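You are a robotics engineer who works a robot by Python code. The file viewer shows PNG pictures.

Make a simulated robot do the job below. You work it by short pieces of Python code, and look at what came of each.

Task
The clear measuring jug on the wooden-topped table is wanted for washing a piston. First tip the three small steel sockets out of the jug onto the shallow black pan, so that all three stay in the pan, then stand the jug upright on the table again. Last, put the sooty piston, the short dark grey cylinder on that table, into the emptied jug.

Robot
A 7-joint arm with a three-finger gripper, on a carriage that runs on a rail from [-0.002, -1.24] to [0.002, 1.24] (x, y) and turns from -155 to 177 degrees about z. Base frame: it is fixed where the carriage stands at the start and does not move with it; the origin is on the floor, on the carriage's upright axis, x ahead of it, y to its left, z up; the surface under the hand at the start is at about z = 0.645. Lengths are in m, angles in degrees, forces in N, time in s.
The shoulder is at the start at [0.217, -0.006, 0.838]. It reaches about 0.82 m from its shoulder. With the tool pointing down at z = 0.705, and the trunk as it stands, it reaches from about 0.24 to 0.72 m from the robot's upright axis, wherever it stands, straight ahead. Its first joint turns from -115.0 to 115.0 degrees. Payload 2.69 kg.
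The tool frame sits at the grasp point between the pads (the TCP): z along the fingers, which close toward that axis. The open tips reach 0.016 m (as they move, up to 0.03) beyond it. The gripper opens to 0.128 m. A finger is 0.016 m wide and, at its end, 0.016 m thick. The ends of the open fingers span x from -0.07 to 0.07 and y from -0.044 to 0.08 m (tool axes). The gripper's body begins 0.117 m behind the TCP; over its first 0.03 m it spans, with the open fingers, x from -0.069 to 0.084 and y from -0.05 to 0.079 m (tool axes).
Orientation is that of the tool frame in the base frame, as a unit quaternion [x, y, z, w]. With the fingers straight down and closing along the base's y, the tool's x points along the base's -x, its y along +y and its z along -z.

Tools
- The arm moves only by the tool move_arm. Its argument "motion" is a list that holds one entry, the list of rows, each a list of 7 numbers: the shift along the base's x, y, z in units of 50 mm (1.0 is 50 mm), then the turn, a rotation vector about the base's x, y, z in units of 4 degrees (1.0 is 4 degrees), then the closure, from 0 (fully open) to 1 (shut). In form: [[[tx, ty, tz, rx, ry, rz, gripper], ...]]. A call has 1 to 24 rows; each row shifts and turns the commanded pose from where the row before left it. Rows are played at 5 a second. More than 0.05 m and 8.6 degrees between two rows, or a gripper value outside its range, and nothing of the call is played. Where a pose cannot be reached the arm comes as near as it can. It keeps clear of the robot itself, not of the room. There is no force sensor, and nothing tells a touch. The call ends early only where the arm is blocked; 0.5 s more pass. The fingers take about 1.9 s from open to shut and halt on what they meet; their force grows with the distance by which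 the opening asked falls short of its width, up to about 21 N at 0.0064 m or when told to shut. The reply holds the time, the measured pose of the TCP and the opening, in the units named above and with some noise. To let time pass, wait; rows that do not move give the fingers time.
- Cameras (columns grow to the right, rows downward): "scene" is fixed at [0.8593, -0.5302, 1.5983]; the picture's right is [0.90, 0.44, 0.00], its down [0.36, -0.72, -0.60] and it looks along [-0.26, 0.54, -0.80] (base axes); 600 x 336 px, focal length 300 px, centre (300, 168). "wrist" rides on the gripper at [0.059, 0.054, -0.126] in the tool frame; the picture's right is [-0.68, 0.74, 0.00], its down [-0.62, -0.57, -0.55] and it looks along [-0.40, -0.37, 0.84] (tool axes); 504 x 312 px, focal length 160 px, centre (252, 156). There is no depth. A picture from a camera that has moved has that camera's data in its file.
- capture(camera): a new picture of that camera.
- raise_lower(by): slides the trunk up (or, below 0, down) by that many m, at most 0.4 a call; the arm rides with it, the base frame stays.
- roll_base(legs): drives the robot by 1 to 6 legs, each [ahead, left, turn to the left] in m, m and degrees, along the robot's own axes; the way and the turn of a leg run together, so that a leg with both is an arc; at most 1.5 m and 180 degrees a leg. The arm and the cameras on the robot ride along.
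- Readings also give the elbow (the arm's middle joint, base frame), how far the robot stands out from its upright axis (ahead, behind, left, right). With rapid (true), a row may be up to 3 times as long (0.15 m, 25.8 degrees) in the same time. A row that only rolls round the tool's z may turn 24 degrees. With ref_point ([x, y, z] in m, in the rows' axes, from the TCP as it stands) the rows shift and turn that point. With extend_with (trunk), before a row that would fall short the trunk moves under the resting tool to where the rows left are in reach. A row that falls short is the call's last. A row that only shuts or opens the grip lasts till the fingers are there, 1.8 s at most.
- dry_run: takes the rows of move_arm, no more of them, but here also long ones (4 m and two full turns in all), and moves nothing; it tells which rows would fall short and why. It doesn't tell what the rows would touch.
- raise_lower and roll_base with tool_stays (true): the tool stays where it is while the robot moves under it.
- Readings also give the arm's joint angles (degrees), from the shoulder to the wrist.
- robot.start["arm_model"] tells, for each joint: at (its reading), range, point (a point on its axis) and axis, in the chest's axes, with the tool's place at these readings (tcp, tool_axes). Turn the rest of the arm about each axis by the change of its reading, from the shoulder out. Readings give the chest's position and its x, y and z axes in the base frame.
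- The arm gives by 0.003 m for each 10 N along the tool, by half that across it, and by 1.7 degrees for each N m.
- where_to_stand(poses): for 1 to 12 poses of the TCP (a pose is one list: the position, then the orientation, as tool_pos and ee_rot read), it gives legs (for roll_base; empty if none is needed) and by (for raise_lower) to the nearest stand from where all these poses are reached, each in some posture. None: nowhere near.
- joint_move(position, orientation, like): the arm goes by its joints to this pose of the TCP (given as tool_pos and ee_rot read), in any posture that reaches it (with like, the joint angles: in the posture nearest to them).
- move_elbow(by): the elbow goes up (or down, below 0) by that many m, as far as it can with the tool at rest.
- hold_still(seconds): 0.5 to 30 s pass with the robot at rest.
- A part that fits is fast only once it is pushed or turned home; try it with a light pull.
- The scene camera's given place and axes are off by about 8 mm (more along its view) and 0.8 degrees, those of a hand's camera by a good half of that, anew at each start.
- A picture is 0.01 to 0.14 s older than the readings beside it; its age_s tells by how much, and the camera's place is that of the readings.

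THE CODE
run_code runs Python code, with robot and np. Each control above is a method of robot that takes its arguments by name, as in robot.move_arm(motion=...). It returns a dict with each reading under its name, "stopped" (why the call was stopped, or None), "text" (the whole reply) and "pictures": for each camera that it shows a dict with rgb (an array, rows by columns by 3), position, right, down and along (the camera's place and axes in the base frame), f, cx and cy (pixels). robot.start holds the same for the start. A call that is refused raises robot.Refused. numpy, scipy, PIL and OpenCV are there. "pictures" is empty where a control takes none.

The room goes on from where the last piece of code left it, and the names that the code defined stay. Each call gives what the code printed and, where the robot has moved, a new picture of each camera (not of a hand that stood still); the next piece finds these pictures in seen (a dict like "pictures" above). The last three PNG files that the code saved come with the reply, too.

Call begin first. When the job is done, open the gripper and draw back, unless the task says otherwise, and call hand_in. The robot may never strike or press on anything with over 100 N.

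Request:
begin()

```text
The code runs in /workdir/runs/start0.
t: 0.0
tool_pos: [0.3815, 0.1941, 0.9514]
ee_rot: [0.0, 1.0, 0.0, 0.001]
gripper_width: 0.1282
joint angles: [2.3, -52.9, 0.8, 76.2, -46.5, 129.3, 4.1]
elbow: [0.2424, 0.023, 1.144]
trunk travel left (down, up): [-0.475, 0.515]
robot x, y, heading: [-0.0006, -0.0021, 0.1]
stands out: [0.461, 0.218, 1.45, 1.45]
chest position: [0.0001, -0.0003, 0.8581]
chest axes: [[1.0, 0.0, 0.0], [0.0, 1.0, 0.0], [0.0, 0.0, 1.0]]
at 0 s; pictures: scene, wrist
```

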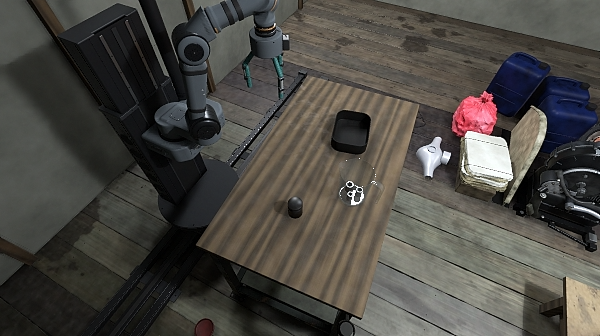

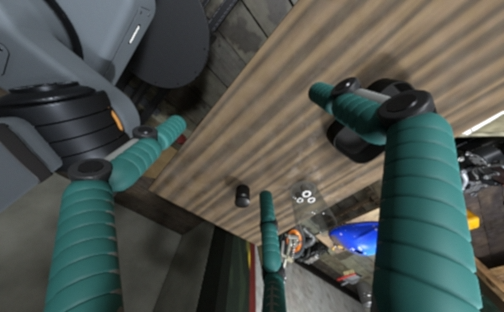

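```python
import numpy as np, cv2
from PIL import Image
s=robot.start
for k,v in s.items():
    if k!='pictures': print(k,v)
for k,p in s['pictures'].items():
    print(k,{a:b for a,b in p.items() if a!='rgb'})
def up(p,box,sc,name):
    im=Image.fromarray(p['rgb']).crop(box)
    im=im.resize((im.width*sc,im.height*sc),Image.LANCZOS); im.save(name)
up(s['pictures']['scene'],(260,90,420,240),6,'a.png')
up(s['pictures']['wrist'],(200,60,440,270),4,'b.png')
```

```text
stopped None
text t: 0.0
tool_pos: [0.3815, 0.1941, 0.9514]
ee_rot: [0.0, 1.0, 0.0, 0.001]
gripper_width: 0.1282
joint angles: [2.3, -52.9, 0.8, 76.2, -46.5, 129.3, 4.1]
elbow: [0.2424, 0.023, 1.144]
trunk travel left (down, up): [-0.475, 0.515]
robot x, y, heading: [-0.0006, -0.0021, 0.1]
stands out: [0.461, 0.218, 1.45, 1.45]
chest position: [0.0001, -0.0003, 0.8581]
chest axes: [[1.0, 0.0, 0.0], [0.0, 1.0, 0.0], [0.0, 0.0, 1.0]]
t 0.0
tool_pos [0.3815, 0.1941, 0.9514]
ee_rot [0.0, 1.0, 0.0, 0.001]
gripper_width 0.1282
joint angles [2.3, -52.9, 0.8, 76.2, -46.5, 129.3, 4.1]
elbow [0.2424, 0.023, 1.144]
trunk travel left (down, up) [-0.475, 0.515]
robot x, y, heading [-0.0006, -0.0021, 0.1]
stands out [0.461, 0.218, 1.45, 1.45]
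chest position [0.0001, -0.0003, 0.8581]
chest axes [[1.0, 0.0, 0.0], [0.0, 1.0, 0.0], [0.0, 0.0, 1.0]]
arm_model {'at': [2.26, -52.86, 0.85, 76.18, -46.53, 129.26, 4.08], 'range': [[-112.0, 112.0], [-135.0, 135.0], [-18.0, 155.0], [2.0, 147.0], [-164.0, 164.0], [-164.0, 164.0], [-172.0, 172.0]], 'point': [[0.06, 0.0, -0.1], [0.2169, -0.0062, -0.02], [0.2169, -0.0062, 0.0], [0.2419, 0.0242, 0.2867], [0.283, 0.0743, 0.3376], [0.381, 0.1937, 0.3732], [0.381, 0.1937, 0.3032]], 'axis': [[0.0, 0.0, -1.0], [0.0, 0.0, -1.0], [-0.7728, 0.6347, 0.0], [-0.7728, 0.6347, 0.0], [0.6185, 0.753, 0.2244], [-0.0615, 0.8638, -0.5001], [0.0001, 0.0, -1.0]], 'slides': [False, False, False, False, False, False, False], 'tcp': [0.3811, 0.1937, 0.0932], 'tool_axes': [[-1.0, 0.0, -0.0001], [0.0, 1.0, 0.0], [0.0001, 0.0, -1.0]]}
scene {'position': array([ 0.8593, -0.5302,  1.5983]), 'right': array([0.8964, 0.4433, 0.    ]), 'down': array([ 0.3555, -0.7189, -0.5973]), 'along': array([-0.2648,  0.5354, -0.802 ]), 'f': 299.8, 'cx': 300.0, 'cy': 168.0, 'age_s': 0.098}
wrist {'position': array([0.3212, 0.2477, 1.0776]), 'right': array([0.6764, 0.7365, 0.0015]), 'down': array([ 0.6149, -0.5656,  0.5495]), 'along': array([ 0.4056, -0.3708, -0.8355]), 'f': 159.6, 'cx': 252.0, 'cy': 156.0, 'age_s': 0.109}
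at 0 s; pictures: a.png, b.png
```

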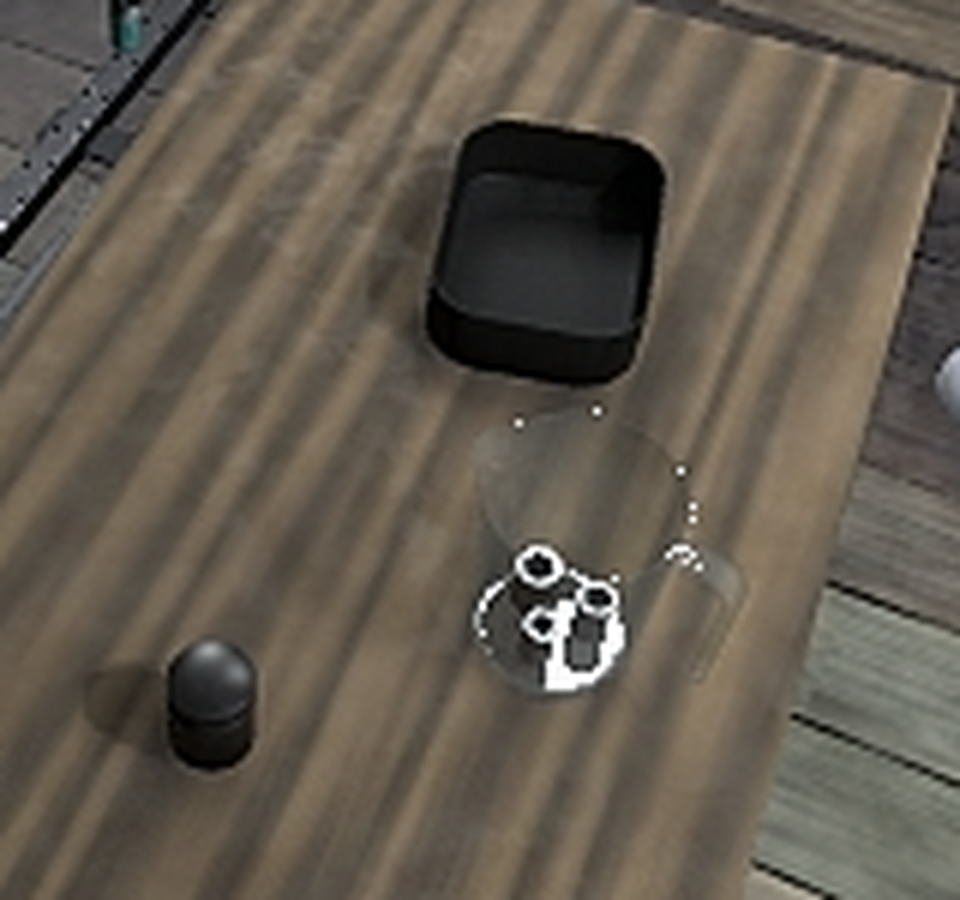

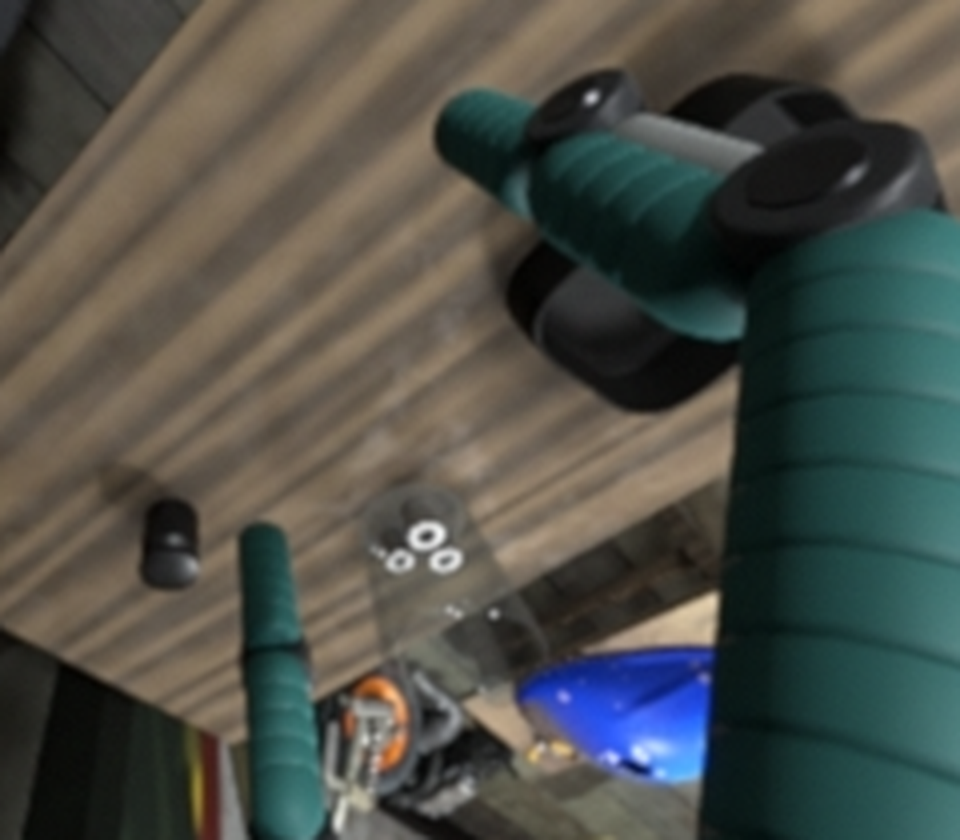

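```python
from scipy.spatial.transform import Rotation as R
def ray(p,u,v):
    d=np.array(p['along'])+np.array(p['right'])*(u-p['cx'])/p['f']+np.array(p['down'])*(v-p['cy'])/p['f']
    return d/np.linalg.norm(d)
def bp(p,u,v,z):
    d=ray(p,u,v); o=np.array(p['position']); return o+d*(z-o[2])/d[2]
def proj(p,X):
    X=np.array(X)-np.array(p['position'])
    zz=X@np.array(p['along'])
    return np.stack([p['cx']+p['f']*(X@np.array(p['right']))/zz,p['cy']+p['f']*(X@np.array(p['down']))/zz],-1)
def tri(obs):
    A=np.zeros((3,3));b=np.zeros(3)
    for p,u,v in obs:
        d=ray(p,u,v);M=np.eye(3)-np.outer(d,d);A+=M;b+=M@np.array(p['position'])
    X=np.linalg.solve(A,b)
    return X,[np.round(proj(p,X)-[u,v],1) for p,u,v in obs]
np.set_printoptions(precision=4,suppress=True)
S0=s['pictures']['scene'];W0=s['pictures']['wrist']
sc=lambda x,y:(260+x/6,90+y/6)
wr=lambda x,y:(200+x/4,60+y/4)
print('table',[bp(S0,*uv,0.645) for uv in [(196,245),(362,318),(419,104),(306,74)]])
print('jug bottom',bp(S0,*sc(550,632),0.648), bp(S0,*sc(475,625),0.648),bp(S0,*sc(627,640),0.648))
print('piston bottom',bp(S0,*sc(210,735),0.645))
print('piston top',tri([(S0,*sc(212,675)),(W0,*wr(170,570))]))
print('socket',tri([(S0,*sc(538,566)),(W0,*wr(426,536))]))
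print('socket',tri([(S0,*sc(597,597)),(W0,*wr(446,559))]))
print('socket',tri([(S0,*sc(541,625)),(W0,*wr(400,561))]))
for z in (0.68,0.70):
    print('pan',[bp(S0,*sc(*uv),z) for uv in [(470,115),(675,140),(640,345),(420,310)]])
for z in (0.76,0.78,0.80):
    print('rim',[bp(S0,*sc(*uv),z) for uv in [(478,440),(597,411),(693,513),(590,578),(495,520),(680,552),(740,595)]])
```

```text
table [array([ 0.3759, -0.3337,  0.645 ]), array([ 0.9446, -0.2987,  0.645 ]), array([0.8807, 0.6921, 0.645 ]), array([0.3036, 0.6634, 0.645 ])]
jug bottom [0.7729 0.0759 0.648 ] [0.7295 0.0601 0.648 ] [0.8173 0.0915 0.648 ]
piston bottom [ 0.6164 -0.0793  0.645 ]
piston top (array([ 0.6178, -0.0719,  0.7067]), [array([ 0.8, -0.2]), array([-0.8, -0.2])])
socket (array([0.7559, 0.1015, 0.6812]), [array([ 1.4, -0.8]), array([-1.7, -0.5])])
socket (array([0.7958, 0.0981, 0.6791]), [array([ 1.4, -0.9]), array([-1.8, -0.5])])
socket (array([0.7723, 0.0651, 0.6771]), [array([ 1.4, -0.8]), array([-1.6, -0.5])])
pan [array([0.5643, 0.453 , 0.68  ]), array([0.7098, 0.4949, 0.68  ]), array([0.751, 0.294, 0.68 ]), array([0.6065, 0.2575, 0.68  ])]
pan [array([0.5708, 0.4316, 0.7   ]), array([0.713 , 0.4726, 0.7   ]), array([0.7533, 0.276 , 0.7   ]), array([0.612 , 0.2403, 0.7   ])]
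rim [array([0.6988, 0.1099, 0.76  ]), array([0.7542, 0.1615, 0.76  ]), array([0.8283, 0.1153, 0.76  ]), array([0.7907, 0.0473, 0.76  ]), array([0.7289, 0.0607, 0.76  ]), array([0.8301, 0.0862, 0.76  ]), array([0.8687, 0.0734, 0.76  ])]
rim [array([0.7027, 0.0946, 0.78  ]), array([0.7567, 0.145 , 0.78  ]), array([0.8291, 0.0999, 0.78  ]), array([0.7923, 0.0336, 0.78  ]), array([0.732 , 0.0466, 0.78  ]), array([0.8308, 0.0715, 0.78  ]), array([0.8685, 0.059 , 0.78  ])]
rim [array([0.7065, 0.0793, 0.8   ]), array([0.7592, 0.1285, 0.8   ]), array([0.8298, 0.0845, 0.8   ]), array([0.7939, 0.0198, 0.8   ]), array([0.7351, 0.0325, 0.8   ]), array([0.8315, 0.0568, 0.8   ]), array([0.8683, 0.0446, 0.8   ])]
at 0 s; pictures: none, as the robot has not moved
```

```python
from scipy.spatial.transform import Slerp
from scipy.optimize import least_squares
AM=s['arm_model']
def fk(q,chest=np.array([0,0,0.8581]),head=0.0):
    T=np.eye(4); pts=[]
    for i in range(7):
        a=np.array(AM['axis'][i]);a=a/np.linalg.norm(a);p=np.array(AM['point'][i])
        pts.append(T[:3,:3]@p+T[:3,3])
        Ri=R.from_rotvec(a*np.radians(q[i]-AM['at'][i])).as_matrix()
        Ti=np.eye(4);Ti[:3,:3]=Ri;Ti[:3,3]=p-Ri@p
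        T=T@Ti
    H=R.from_euler('z',head,degrees=True).as_matrix()
    pos=H@(T[:3,:3]@np.array(AM['tcp'])+T[:3,3])+chest
    rot=H@T[:3,:3]@np.array(AM['tool_axes']).T
    return pos,rot,np.array([H@p+chest for p in pts])
st={'r':s,'g':0.0}
def cur():
    r=st['r'];return np.array(r['tool_pos']),R.from_quat(r['ee_rot'])
def show(r):
    print({k:r[k] for k in ['t','tool_pos','ee_rot','gripper_width','joint angles','elbow','chest position','robot x, y, heading','stopped'] if k in r})
def upd(r,pr=True):
    if 'tool_pos' in r: st['r']=r
    if pr: show(r)
    return r
def mkrows(p0,r0,p1,r1,g,step=0.03,ang=6.0):
    dp=np.array(p1)-p0; rv=(r1*r0.inv()).as_rotvec(degrees=True)
    n=int(max(1,np.ceil(np.linalg.norm(dp)/step),np.ceil(np.linalg.norm(rv)/ang)))
    return [list(dp/n/0.05)+list(rv/n/4)+[g] for _ in range(n)]
def play(rows,**kw):
    for i in range(0,len(rows),24):
        r=robot.move_arm(motion=[[[float(x) for x in row] for row in rows[i:i+24]]],**kw); upd(r,False)
        if r['stopped']: print('STOPPED',r['text']); break
    show(r); return r
def goto(p,rot=None,g=None,step=0.03,ang=6.0,**kw):
    p0,r0=cur()
    if rot is None: rot=r0
    if g is not None: st['g']=g
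    return play(mkrows(p0,r0,p,rot,st['g'],step,ang),**kw)
def dry(p,rot):
    p0,r0=cur()
    return robot.dry_run(motion=[[[float(x) for x in row] for row in mkrows(p0,r0,p,rot,st['g'],0.05,10)]])['text']
RD=R.from_quat([0,1,0,0])
r=upd(robot.raise_lower(by=0.15,tool_stays=True))
print(dry([0.66,0.13,0.90],RD))
```

```text
{'t': 2.8, 'tool_pos': [0.3808, 0.1943, 0.9513], 'ee_rot': [0.0, 1.0, 0.0, 0.001], 'gripper_width': 0.1282, 'joint angles': [8.5, -61.1, 2.2, 111.9, -22.0, 77.8, 30.7], 'elbow': [0.2437, 0.013, 1.2953], 'chest position': [-0.0007, -0.0002, 1.0084], 'robot x, y, heading': [-0.0006, -0.0021, 0.1], 'stopped': None}
every row is in reach
at 3 s; pictures: scene, wrist
```

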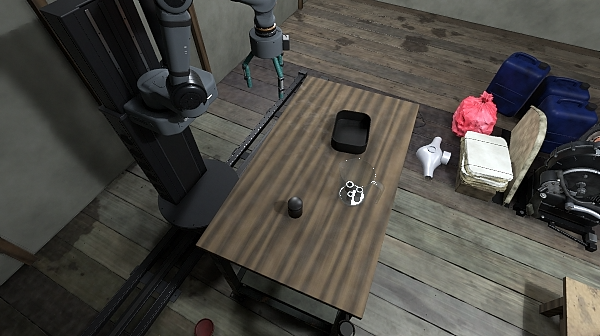

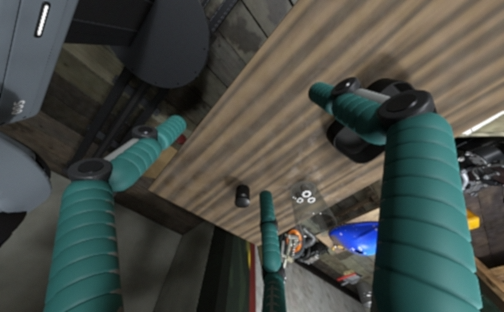

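```python
r=goto([0.68,0.13,0.89],RD)
V=[r['pictures']]
print(fk(r['joint angles'],np.array(r['chest position']))[0])
up(r['pictures']['wrist'],(0,0,504,312),3,'a.png')
```

```text
{'t': 5.5, 'tool_pos': [0.6799, 0.1301, 0.8898], 'ee_rot': [-0.001, 1.0, 0.001, -0.003], 'gripper_width': 0.1282, 'joint angles': [0.4, -16.2, 51.7, 44.6, -31.2, 101.3, -15.6], 'elbow': [0.4537, 0.0674, 1.1627], 'chest position': [-0.0008, -0.0003, 1.0084], 'robot x, y, heading': [-0.0006, -0.0021, 0.1], 'stopped': None}
[0.6788 0.1305 0.8882]
Traceback (most recent call last):
  File "code4", line 5, in <module>
    up(r['pictures']['wrist'],(0,0,504,312),3,'a.png')
       ~~~~~~~~~~~~~^^^^^^^^^
KeyError: 'wrist'
at 5 s; pictures: scene, wrist
```

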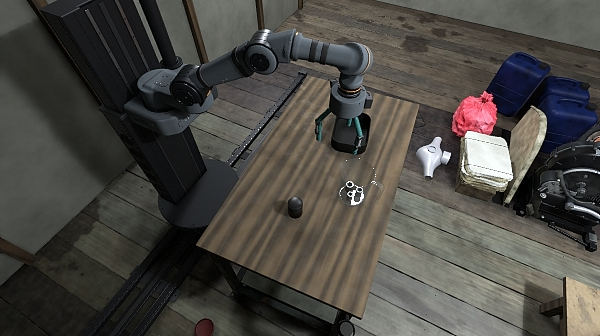

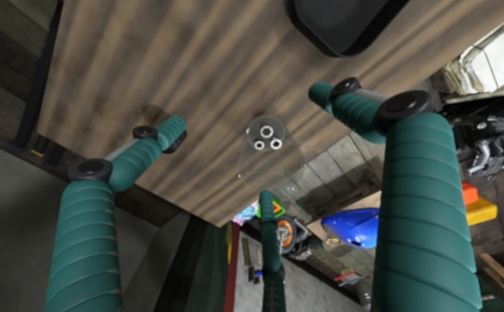

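```python
def cap(cam,n=4):
    ps=[robot.capture(camera=cam)['pictures'][cam] for _ in range(n)]
    p=dict(ps[-1]); p['rgb']=np.mean([q['rgb'].astype(float) for q in ps],0).round().astype(np.uint8)
    for k in ['position','right','down','along']: p[k]=np.mean([q[k] for q in ps],0)
    return p
def up(p,box,sc,name,gain=1.0,pts=None):
    a=p['rgb'].astype(float)
    if gain!=1.0:
        c=a[box[1]:box[3],box[0]:box[2]].mean(); a=np.clip((a-c)*gain+128,0,255)
    im=Image.fromarray(a.astype(np.uint8)).crop(box)
    im=np.array(im.resize((im.width*sc,im.height*sc),Image.BICUBIC))
    if pts is not None:
        for X in pts:
            uv=proj(p,X).reshape(-1,2)
            for u,v in uv:
                cv2.circle(im,(int((u-box[0])*sc),int((v-box[1])*sc)),1,(255,0,0),-1)
    Image.fromarray(im).save(name)
W1=cap('wrist');S1=cap('scene')
up(W1,(210,100,330,220),8,'a.png',2.0)
up(S1,(325,145,395,215),14,'b.png',2.5)
```

```text
at 5 s; pictures: a.png, b.png
```

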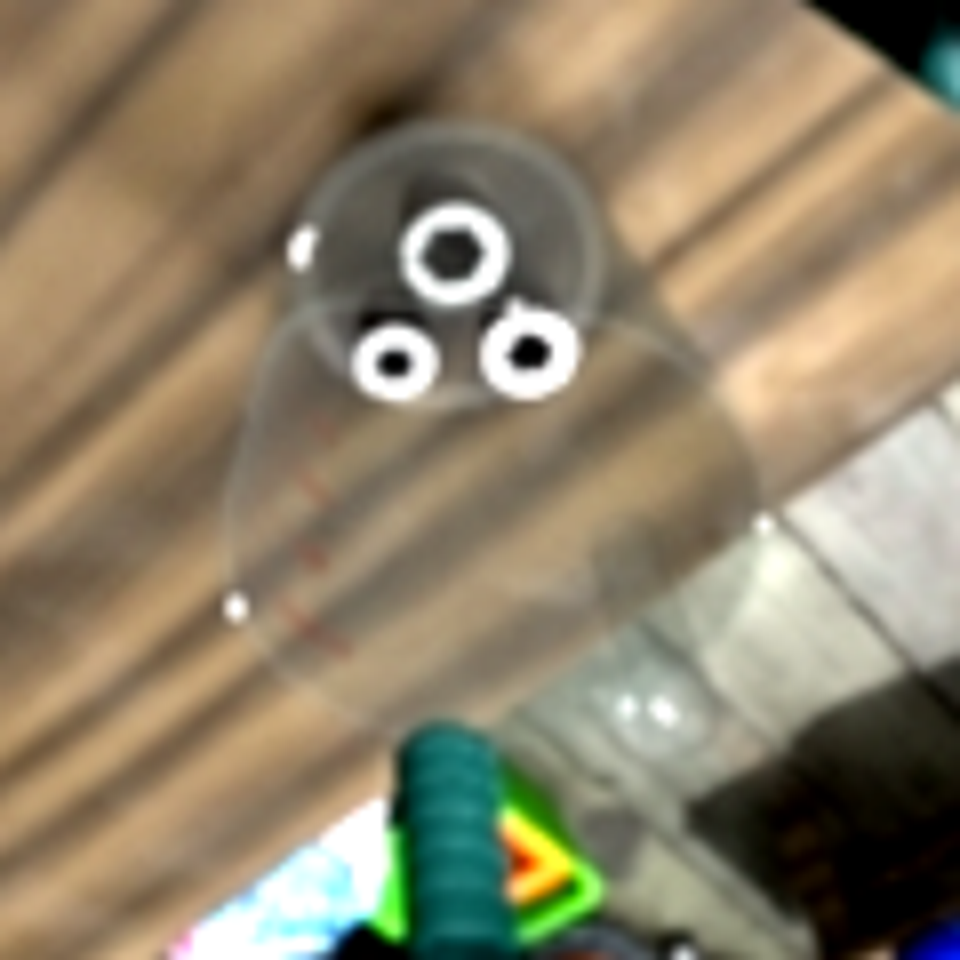

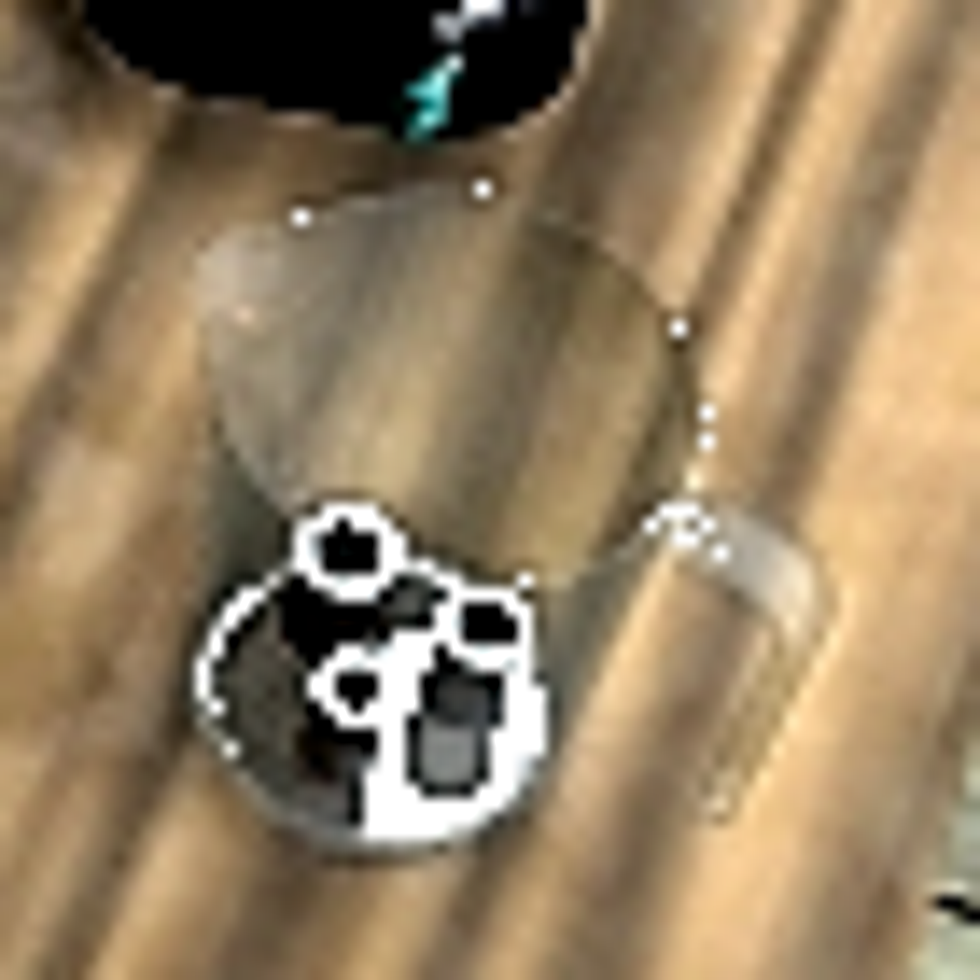

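```python
def snap():
    p=cap('wrist'); r=robot.capture(camera='wrist'); 
    p['tool']=(np.array(st['r']['tool_pos']),R.from_quat(st['r']['ee_rot'])); return p
W1['tool']=cur(); W0['tool']=(np.array(s['tool_pos']),R.from_quat(s['ee_rot']))
Rz=lambda a:R.from_euler('z',a,degrees=True)
Ry=lambda a:R.from_euler('y',a,degrees=True)
Rx=lambda a:R.from_euler('x',a,degrees=True)
print(dry([0.77,0.08,0.86],Ry(-15)*RD))
goto([0.77,0.08,0.86],Ry(-15)*RD)
W2=snap()
up(W2,(0,0,504,312),3,'a.png')
print(dry([0.75,0.04,0.86],Rz(70)*RD))
goto([0.75,0.03,0.86],Ry(-15)*Rz(80)*RD)
W3=snap()
up(W3,(0,0,504,312),3,'b.png')
```

```text
every row is in reach
{'t': 6.7, 'tool_pos': [0.7709, 0.0807, 0.8598], 'ee_rot': [0.001, 0.991, -0.001, 0.132], 'gripper_width': 0.1282, 'joint angles': [7.2, -19.0, 55.5, 45.9, -24.6, 75.1, -7.9], 'elbow': [0.4663, 0.0325, 1.1408], 'chest position': [-0.0004, 0.0001, 1.0084], 'robot x, y, heading': [-0.0006, -0.0021, 0.1], 'stopped': None}
would fall short: row 5, 6, 7, 8 (row 5: the arm is stretched; short by 0.003 m and 5.0 degrees; no clear posture reaches the last pose from here; it does with the tool turned by [-5.0, -14.0, 0.0] degrees about the base axes; with extend_with the robot looks for a place from which the rows are in reach)
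{'t': 9.9, 'tool_pos': [0.7482, 0.0295, 0.8596], 'ee_rot': [-0.638, 0.758, -0.083, 0.101], 'gripper_width': 0.1282, 'joint angles': [20.3, -30.4, 50.1, 57.3, -21.5, 67.8, -87.4], 'elbow': [0.4471, -0.011, 1.1667], 'chest position': [-0.0005, -0.0002, 1.0096], 'robot x, y, heading': [-0.0006, -0.0021, 0.1], 'stopped': None}
at 10 s; pictures: scene, wrist, a.png, b.png
```

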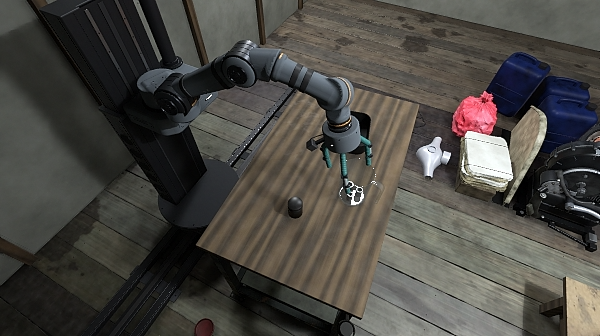

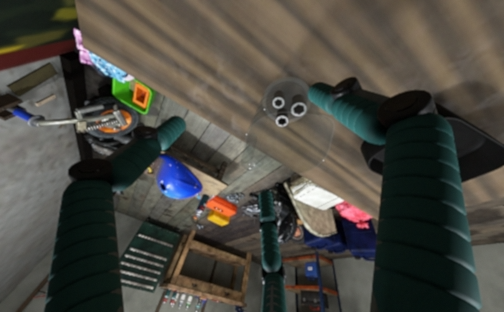

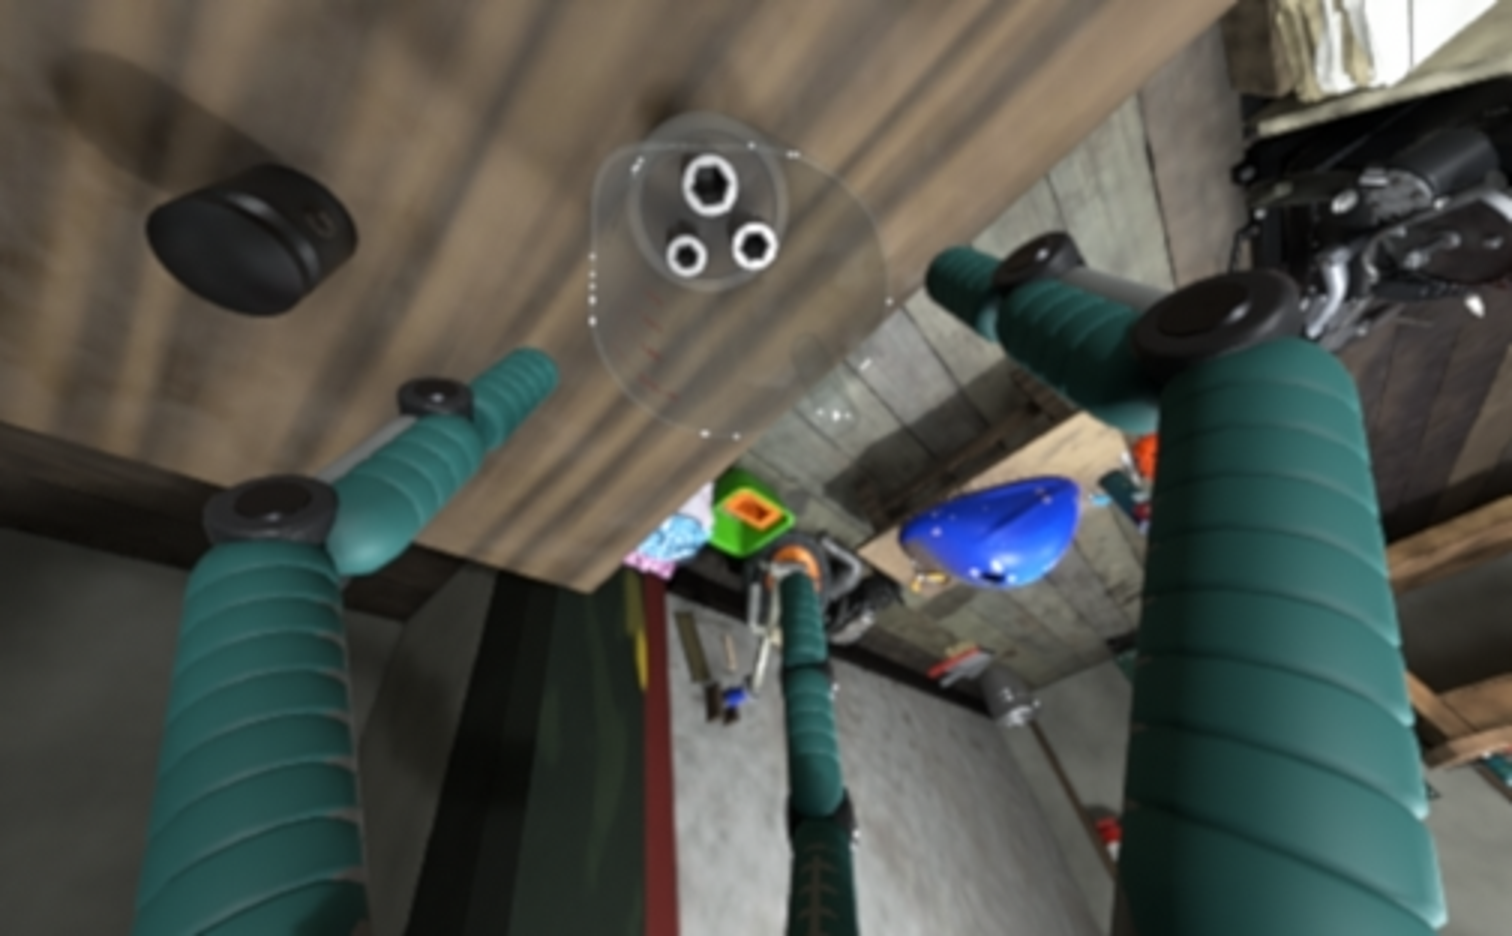

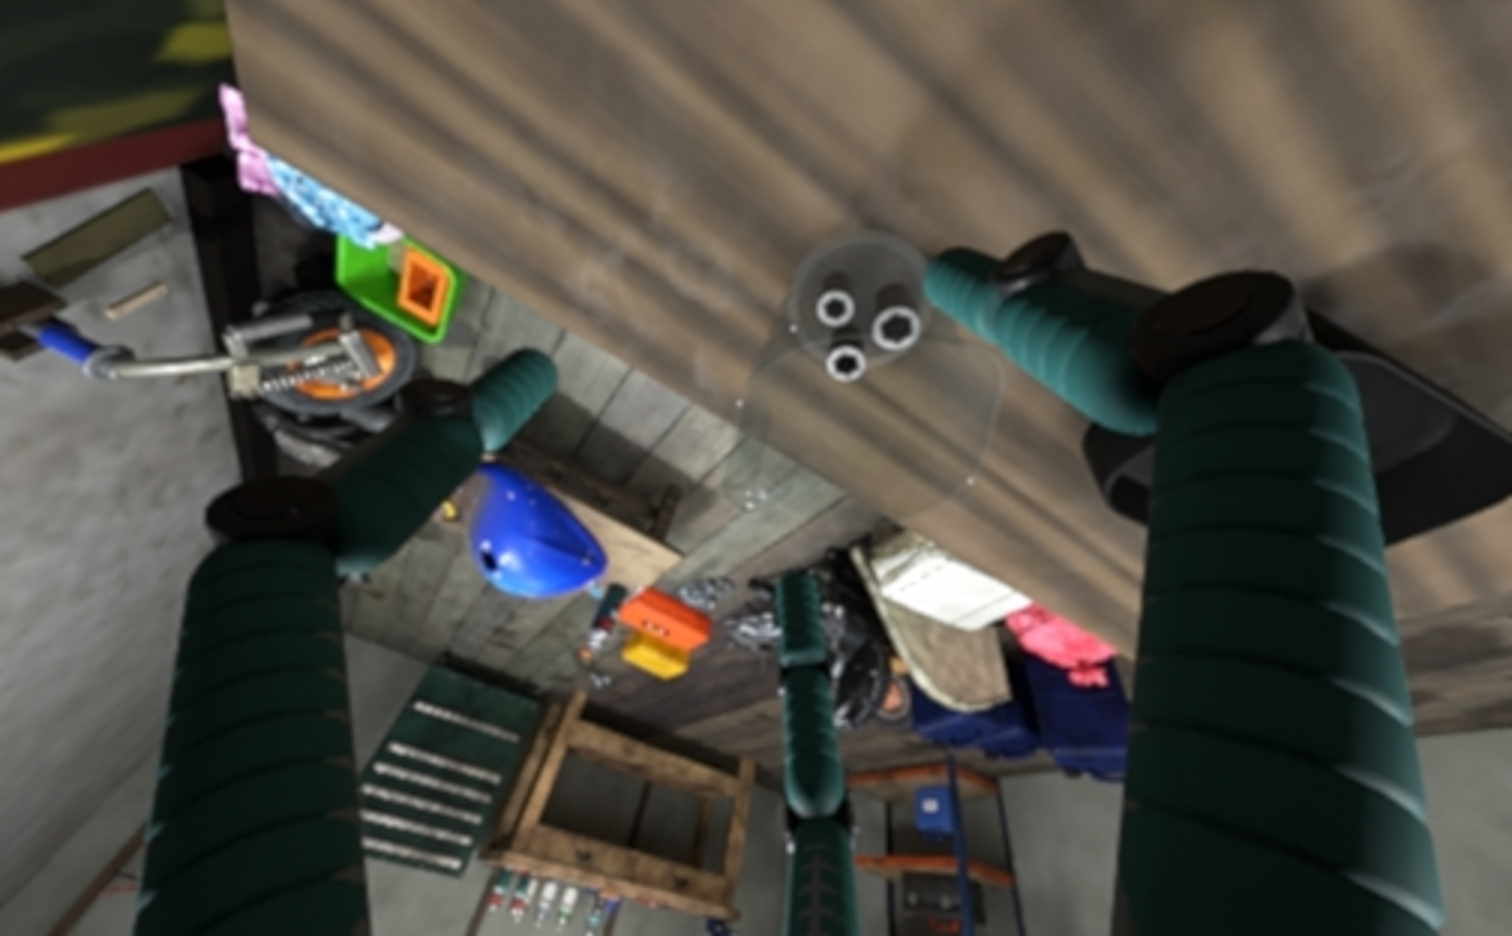

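```python
goto([0.75,0.10,0.87],Ry(-15)*RD)
goto([0.76,0.14,0.87],Ry(-15)*Rz(-90)*RD)
W4=snap()
up(W4,(0,0,504,312),3,'a.png')
goto([0.62,0.30,0.87],Rz(-150)*RD)
W5=snap()
up(W5,(0,0,504,312),3,'b.png')
goto([0.58,0.32,0.84],Rz(-50)*RD)
goto([0.58,0.34,0.84],Rz(30)*RD)
W6=snap()
up(W6,(0,0,504,312),3,'c.png')
```

```text
{'t': 13.1, 'tool_pos': [0.7491, 0.0999, 0.8695], 'ee_rot': [0.002, 0.991, 0.002, 0.131], 'gripper_width': 0.1282, 'joint angles': [10.4, -25.8, 51.1, 52.7, -24.4, 72.5, -3.0], 'elbow': [0.4516, 0.0353, 1.1619], 'chest position': [-0.0006, -0.0004, 1.0092], 'robot x, y, heading': [-0.0006, -0.0021, 0.1], 'stopped': None}
{'t': 16.5, 'tool_pos': [0.7607, 0.138, 0.8709], 'ee_rot': [0.699, 0.703, 0.094, 0.09], 'gripper_width': 0.1282, 'joint angles': [0.8, -17.3, 55.5, 43.5, -26.5, 78.6, 85.3], 'elbow': [0.4647, 0.0676, 1.1402], 'chest position': [-0.0006, -0.0003, 1.0097], 'robot x, y, heading': [-0.0006, -0.0021, 0.1], 'stopped': None}
{'t': 19.2, 'tool_pos': [0.6204, 0.3024, 0.8684], 'ee_rot': [0.966, 0.258, 0.0, -0.001], 'gripper_width': 0.1282, 'joint angles': [-14.6, -18.2, 53.0, 46.1, -29.4, 97.0, 153.3], 'elbow': [0.4223, 0.1748, 1.1497], 'chest position': [0.0006, -0.0005, 1.0052], 'robot x, y, heading': [-0.0006, -0.0021, 0.1], 'stopped': None}
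{'t': 23.1, 'tool_pos': [0.5786, 0.3196, 0.8395], 'ee_rot': [0.424, 0.906, -0.001, 0.003], 'gripper_width': 0.1282, 'joint angles': [-7.9, -31.7, 49.1, 61.3, -24.1, 82.5, 66.0], 'elbow': [0.4024, 0.1749, 1.167], 'chest position': [0.0007, -0.0004, 1.0052], 'robot x, y, heading': [-0.0006, -0.0021, 0.1], 'stopped': None}
{'t': 26.3, 'tool_pos': [0.5812, 0.34, 0.8397], 'ee_rot': [-0.264, 0.965, -0.002, 0.0], 'gripper_width': 0.1282, 'joint angles': [-11.0, -29.4, 52.0, 55.3, -25.4, 86.5, -15.3], 'elbow': [0.4034, 0.1893, 1.1551], 'chest position': [0.0008, -0.0002, 1.0052], 'robot x, y, heading': [-0.0006, -0.0021, 0.1], 'stopped': None}
at 26 s; pictures: scene, wrist, a.png, b.png, c.png
```

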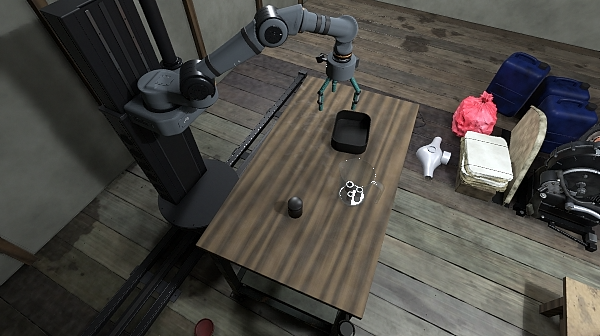

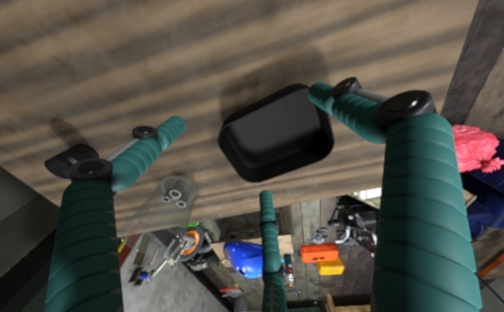

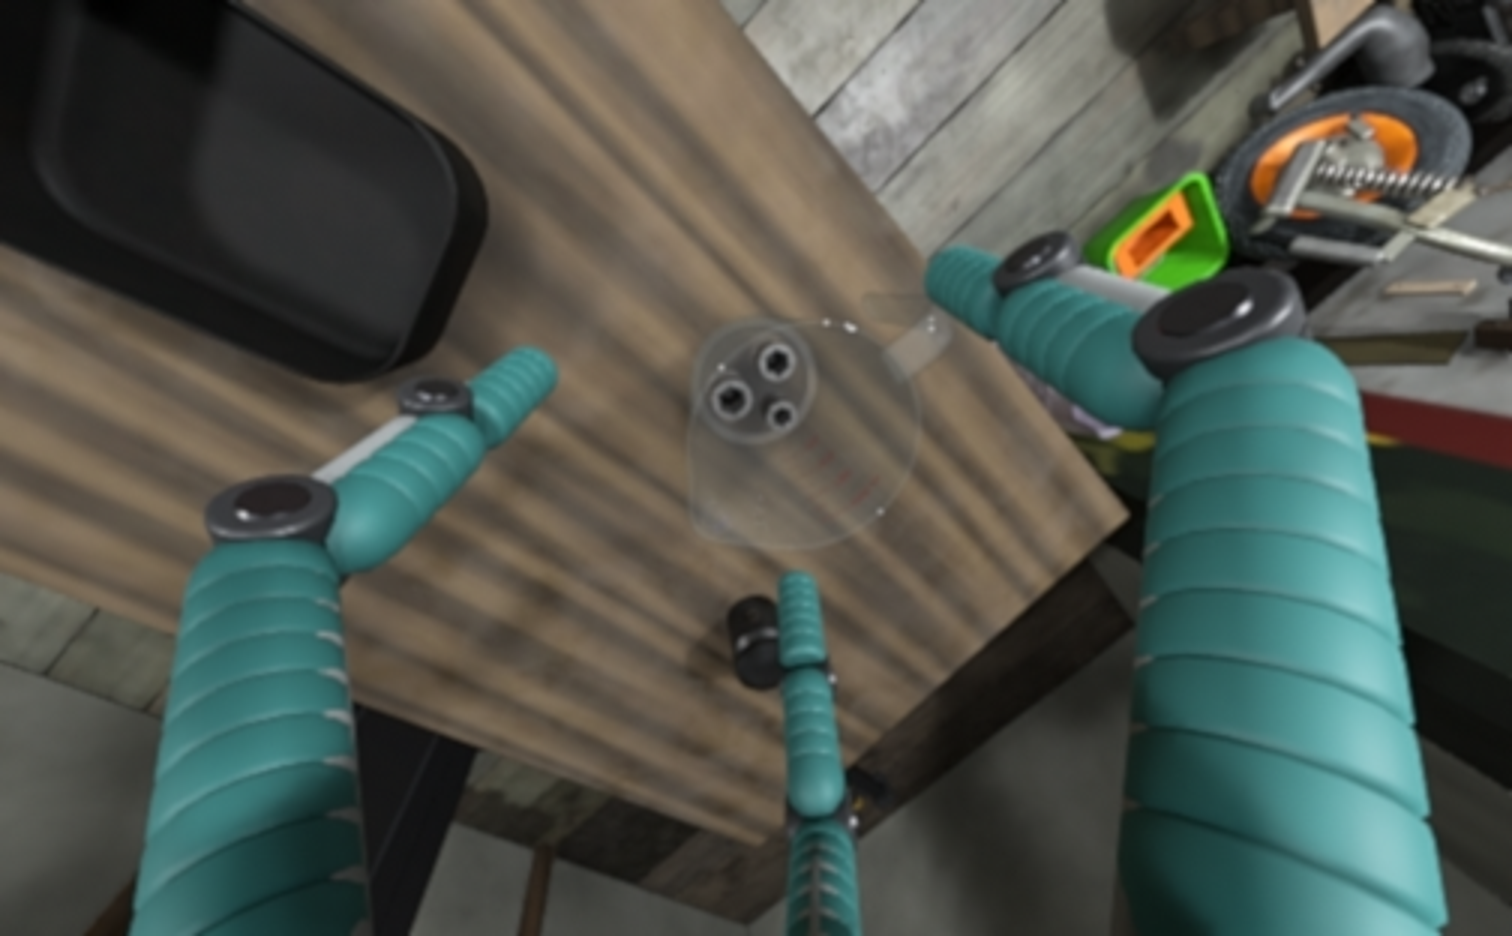

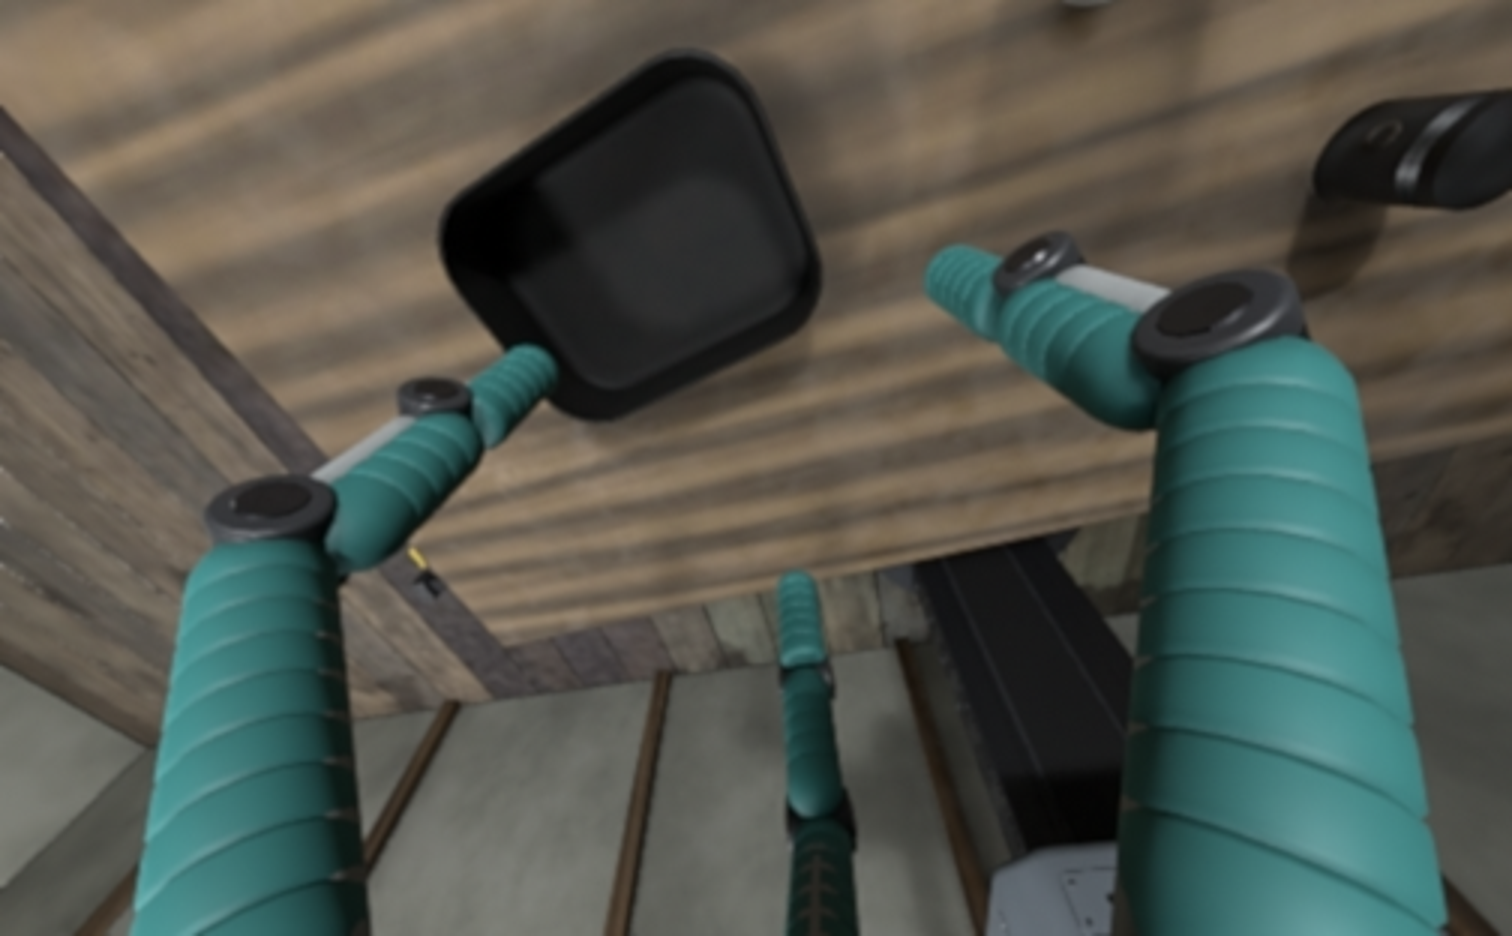

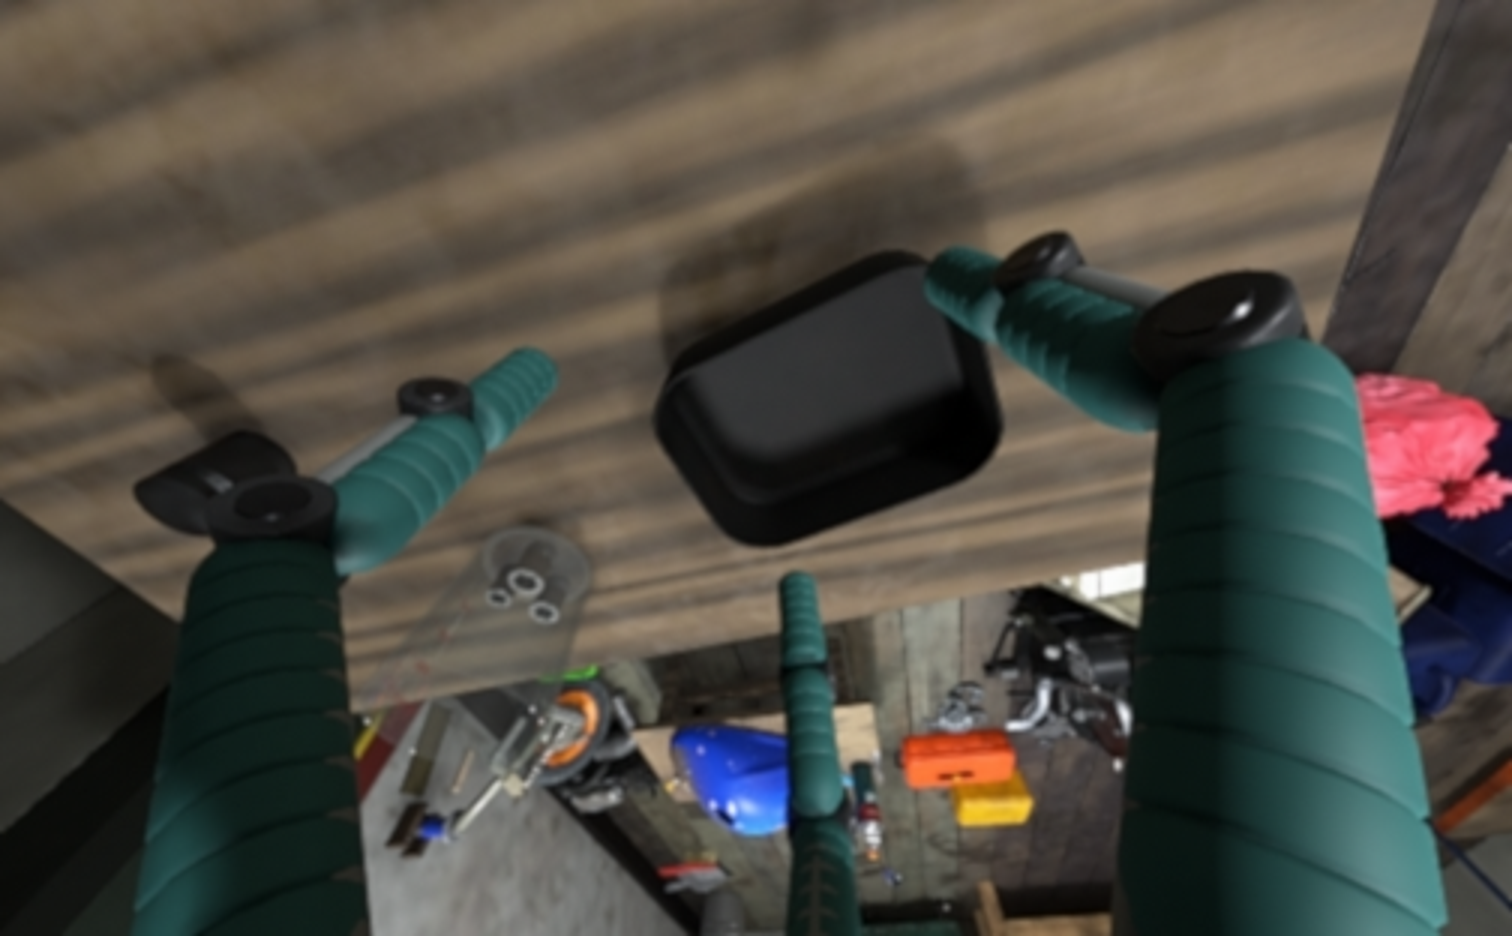

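```python
S2=cap('scene')
t3=lambda x,y:(x/3,y/3)
w1=lambda x,y:(210+x/8,100+y/8)
s1=lambda x,y:(325+x/14,145+y/14)
OBS=[(W1,'A',w1(455,254)),(W1,'B',w1(530,353)),(W1,'C',w1(395,362)),
(W2,'A',t3(710,184)),(W2,'B',t3(754,245)),(W2,'C',t3(686,256)),(W2,'T1',t3(588,594)),
(W3,'A',t3(896,327)),(W3,'B',t3(845,363)),(W3,'C',t3(834,308)),
(W4,'A',t3(732,399)),(W4,'B',t3(776,361)),(W4,'C',t3(781,414)),(W4,'T1',t3(1129,514)),(W4,'T0',t3(760,846)),
(W6,'A',t3(525,582)),(W6,'B',t3(544,611)),(W6,'C',t3(498,597)),
(W0,'A',wr(426,536)),(W0,'B',wr(446,559)),(W0,'C',wr(400,561)),(W0,'T0',(149,190)),(W0,'T1',wr(225,745)),
(W5,'T3',t3(503,645)),(W1,'T0',(37,132)),(W1,'T1',(221,227)),
(S1,'A',s1(348,550)),(S1,'B',s1(487,624)),(S1,'C',s1(355,686)),(S1,'T0',(195.5,245.5)),(S1,'T1',(362,319)),(S1,'T3',(306,74))]
names=['A','B','C','T0','T1','T3']
X0=np.array([[0.7559,0.1015,0.6812],[0.7958,0.0981,0.6791],[0.7723,0.0651,0.6771],[0.3759,-0.3337,0.645],[0.9446,-0.2987,0.645],[0.3036,0.6634,0.645]])
def corr(p,cw,cs):
    c=cs if p['f']>200 else cw
    M=np.array([p['right'],p['down'],p['along']]).T
    u,_,vt=np.linalg.svd(M);M=u@vt
    q=dict(p);q['position']=np.array(p['position'])+M@c[:3]
    M2=M@R.from_rotvec(c[3:]).as_matrix()
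    q['right'],q['down'],q['along']=M2.T
    return q
def res(x):
    cw,cs,X=x[:6],x[6:12],x[12:].reshape(-1,3)
    o=[]
    for p,n,uv in OBS:
        o+=list((proj(corr(p,cw,cs),X[names.index(n)])-uv)/(0.4 if len(n)==1 else 0.8))
    o+=list(cw[:3]/0.004)+list(cw[3:]/0.008)+list(cs[:3]/0.008)+list(cs[3:]/0.014)
    o+=list((X[3:,2]-0.645)/0.003)
    return np.array(o)
sol=least_squares(res,np.r_[np.zeros(12),X0.ravel()])
CW,CS=sol.x[:6],sol.x[6:12];XX=sol.x[12:].reshape(-1,3)
print(CW,CS);print(XX);print(np.round(sol.fun,1))
C=lambda p:corr(p,CW,CS)
up(W2,(180,25,320,165),7,'a.png',2.0)
up(W4,(215,85,335,195),8,'b.png',2.5)
up(W3,(230,65,345,185),8,'c.png',2.5)
```

```text
[-0.0003  0.0025  0.0062  0.0065 -0.0021  0.0007] [ 0.0017 -0.0043  0.0044 -0.0002  0.0022 -0.0098]
[[ 0.7538  0.1053  0.6814]
 [ 0.7941  0.1013  0.6785]
 [ 0.7707  0.0694  0.6769]
 [ 0.3805 -0.3293  0.6429]
 [ 0.9511 -0.2903  0.6437]
 [ 0.3043  0.667   0.6444]]
[ 0.5 -1.   1.  -1.3  1.2 -0.9  0.4  0.1  0.6 -0.3  0.7 -0.9 -0.4 -1.
 -1.6  1.  -1.1  0.4 -1.2  0.2 -0.3  1.4  0.4  0.9  0.8  1.9  0.3  0.8
  0.1  1.2 -0.6 -0.6 -1.   0.2 -0.6 -0.   0.2 -1.1 -0.1 -0.9  0.4 -0.9
  0.  -0.3  2.4 -0.3  0.1  0.5  0.3  0.2 -1.5  0.3 -0.3 -0.4 -0.4  0.1
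  0.   0.1  0.1 -0.2  0.7  0.1  0.4  0.4 -0.1  0.6  1.6  0.8 -0.3  0.1
  0.2 -0.5  0.5 -0.   0.2 -0.7 -0.7 -0.4 -0.2]
at 26 s; pictures: a.png, b.png, c.png
```

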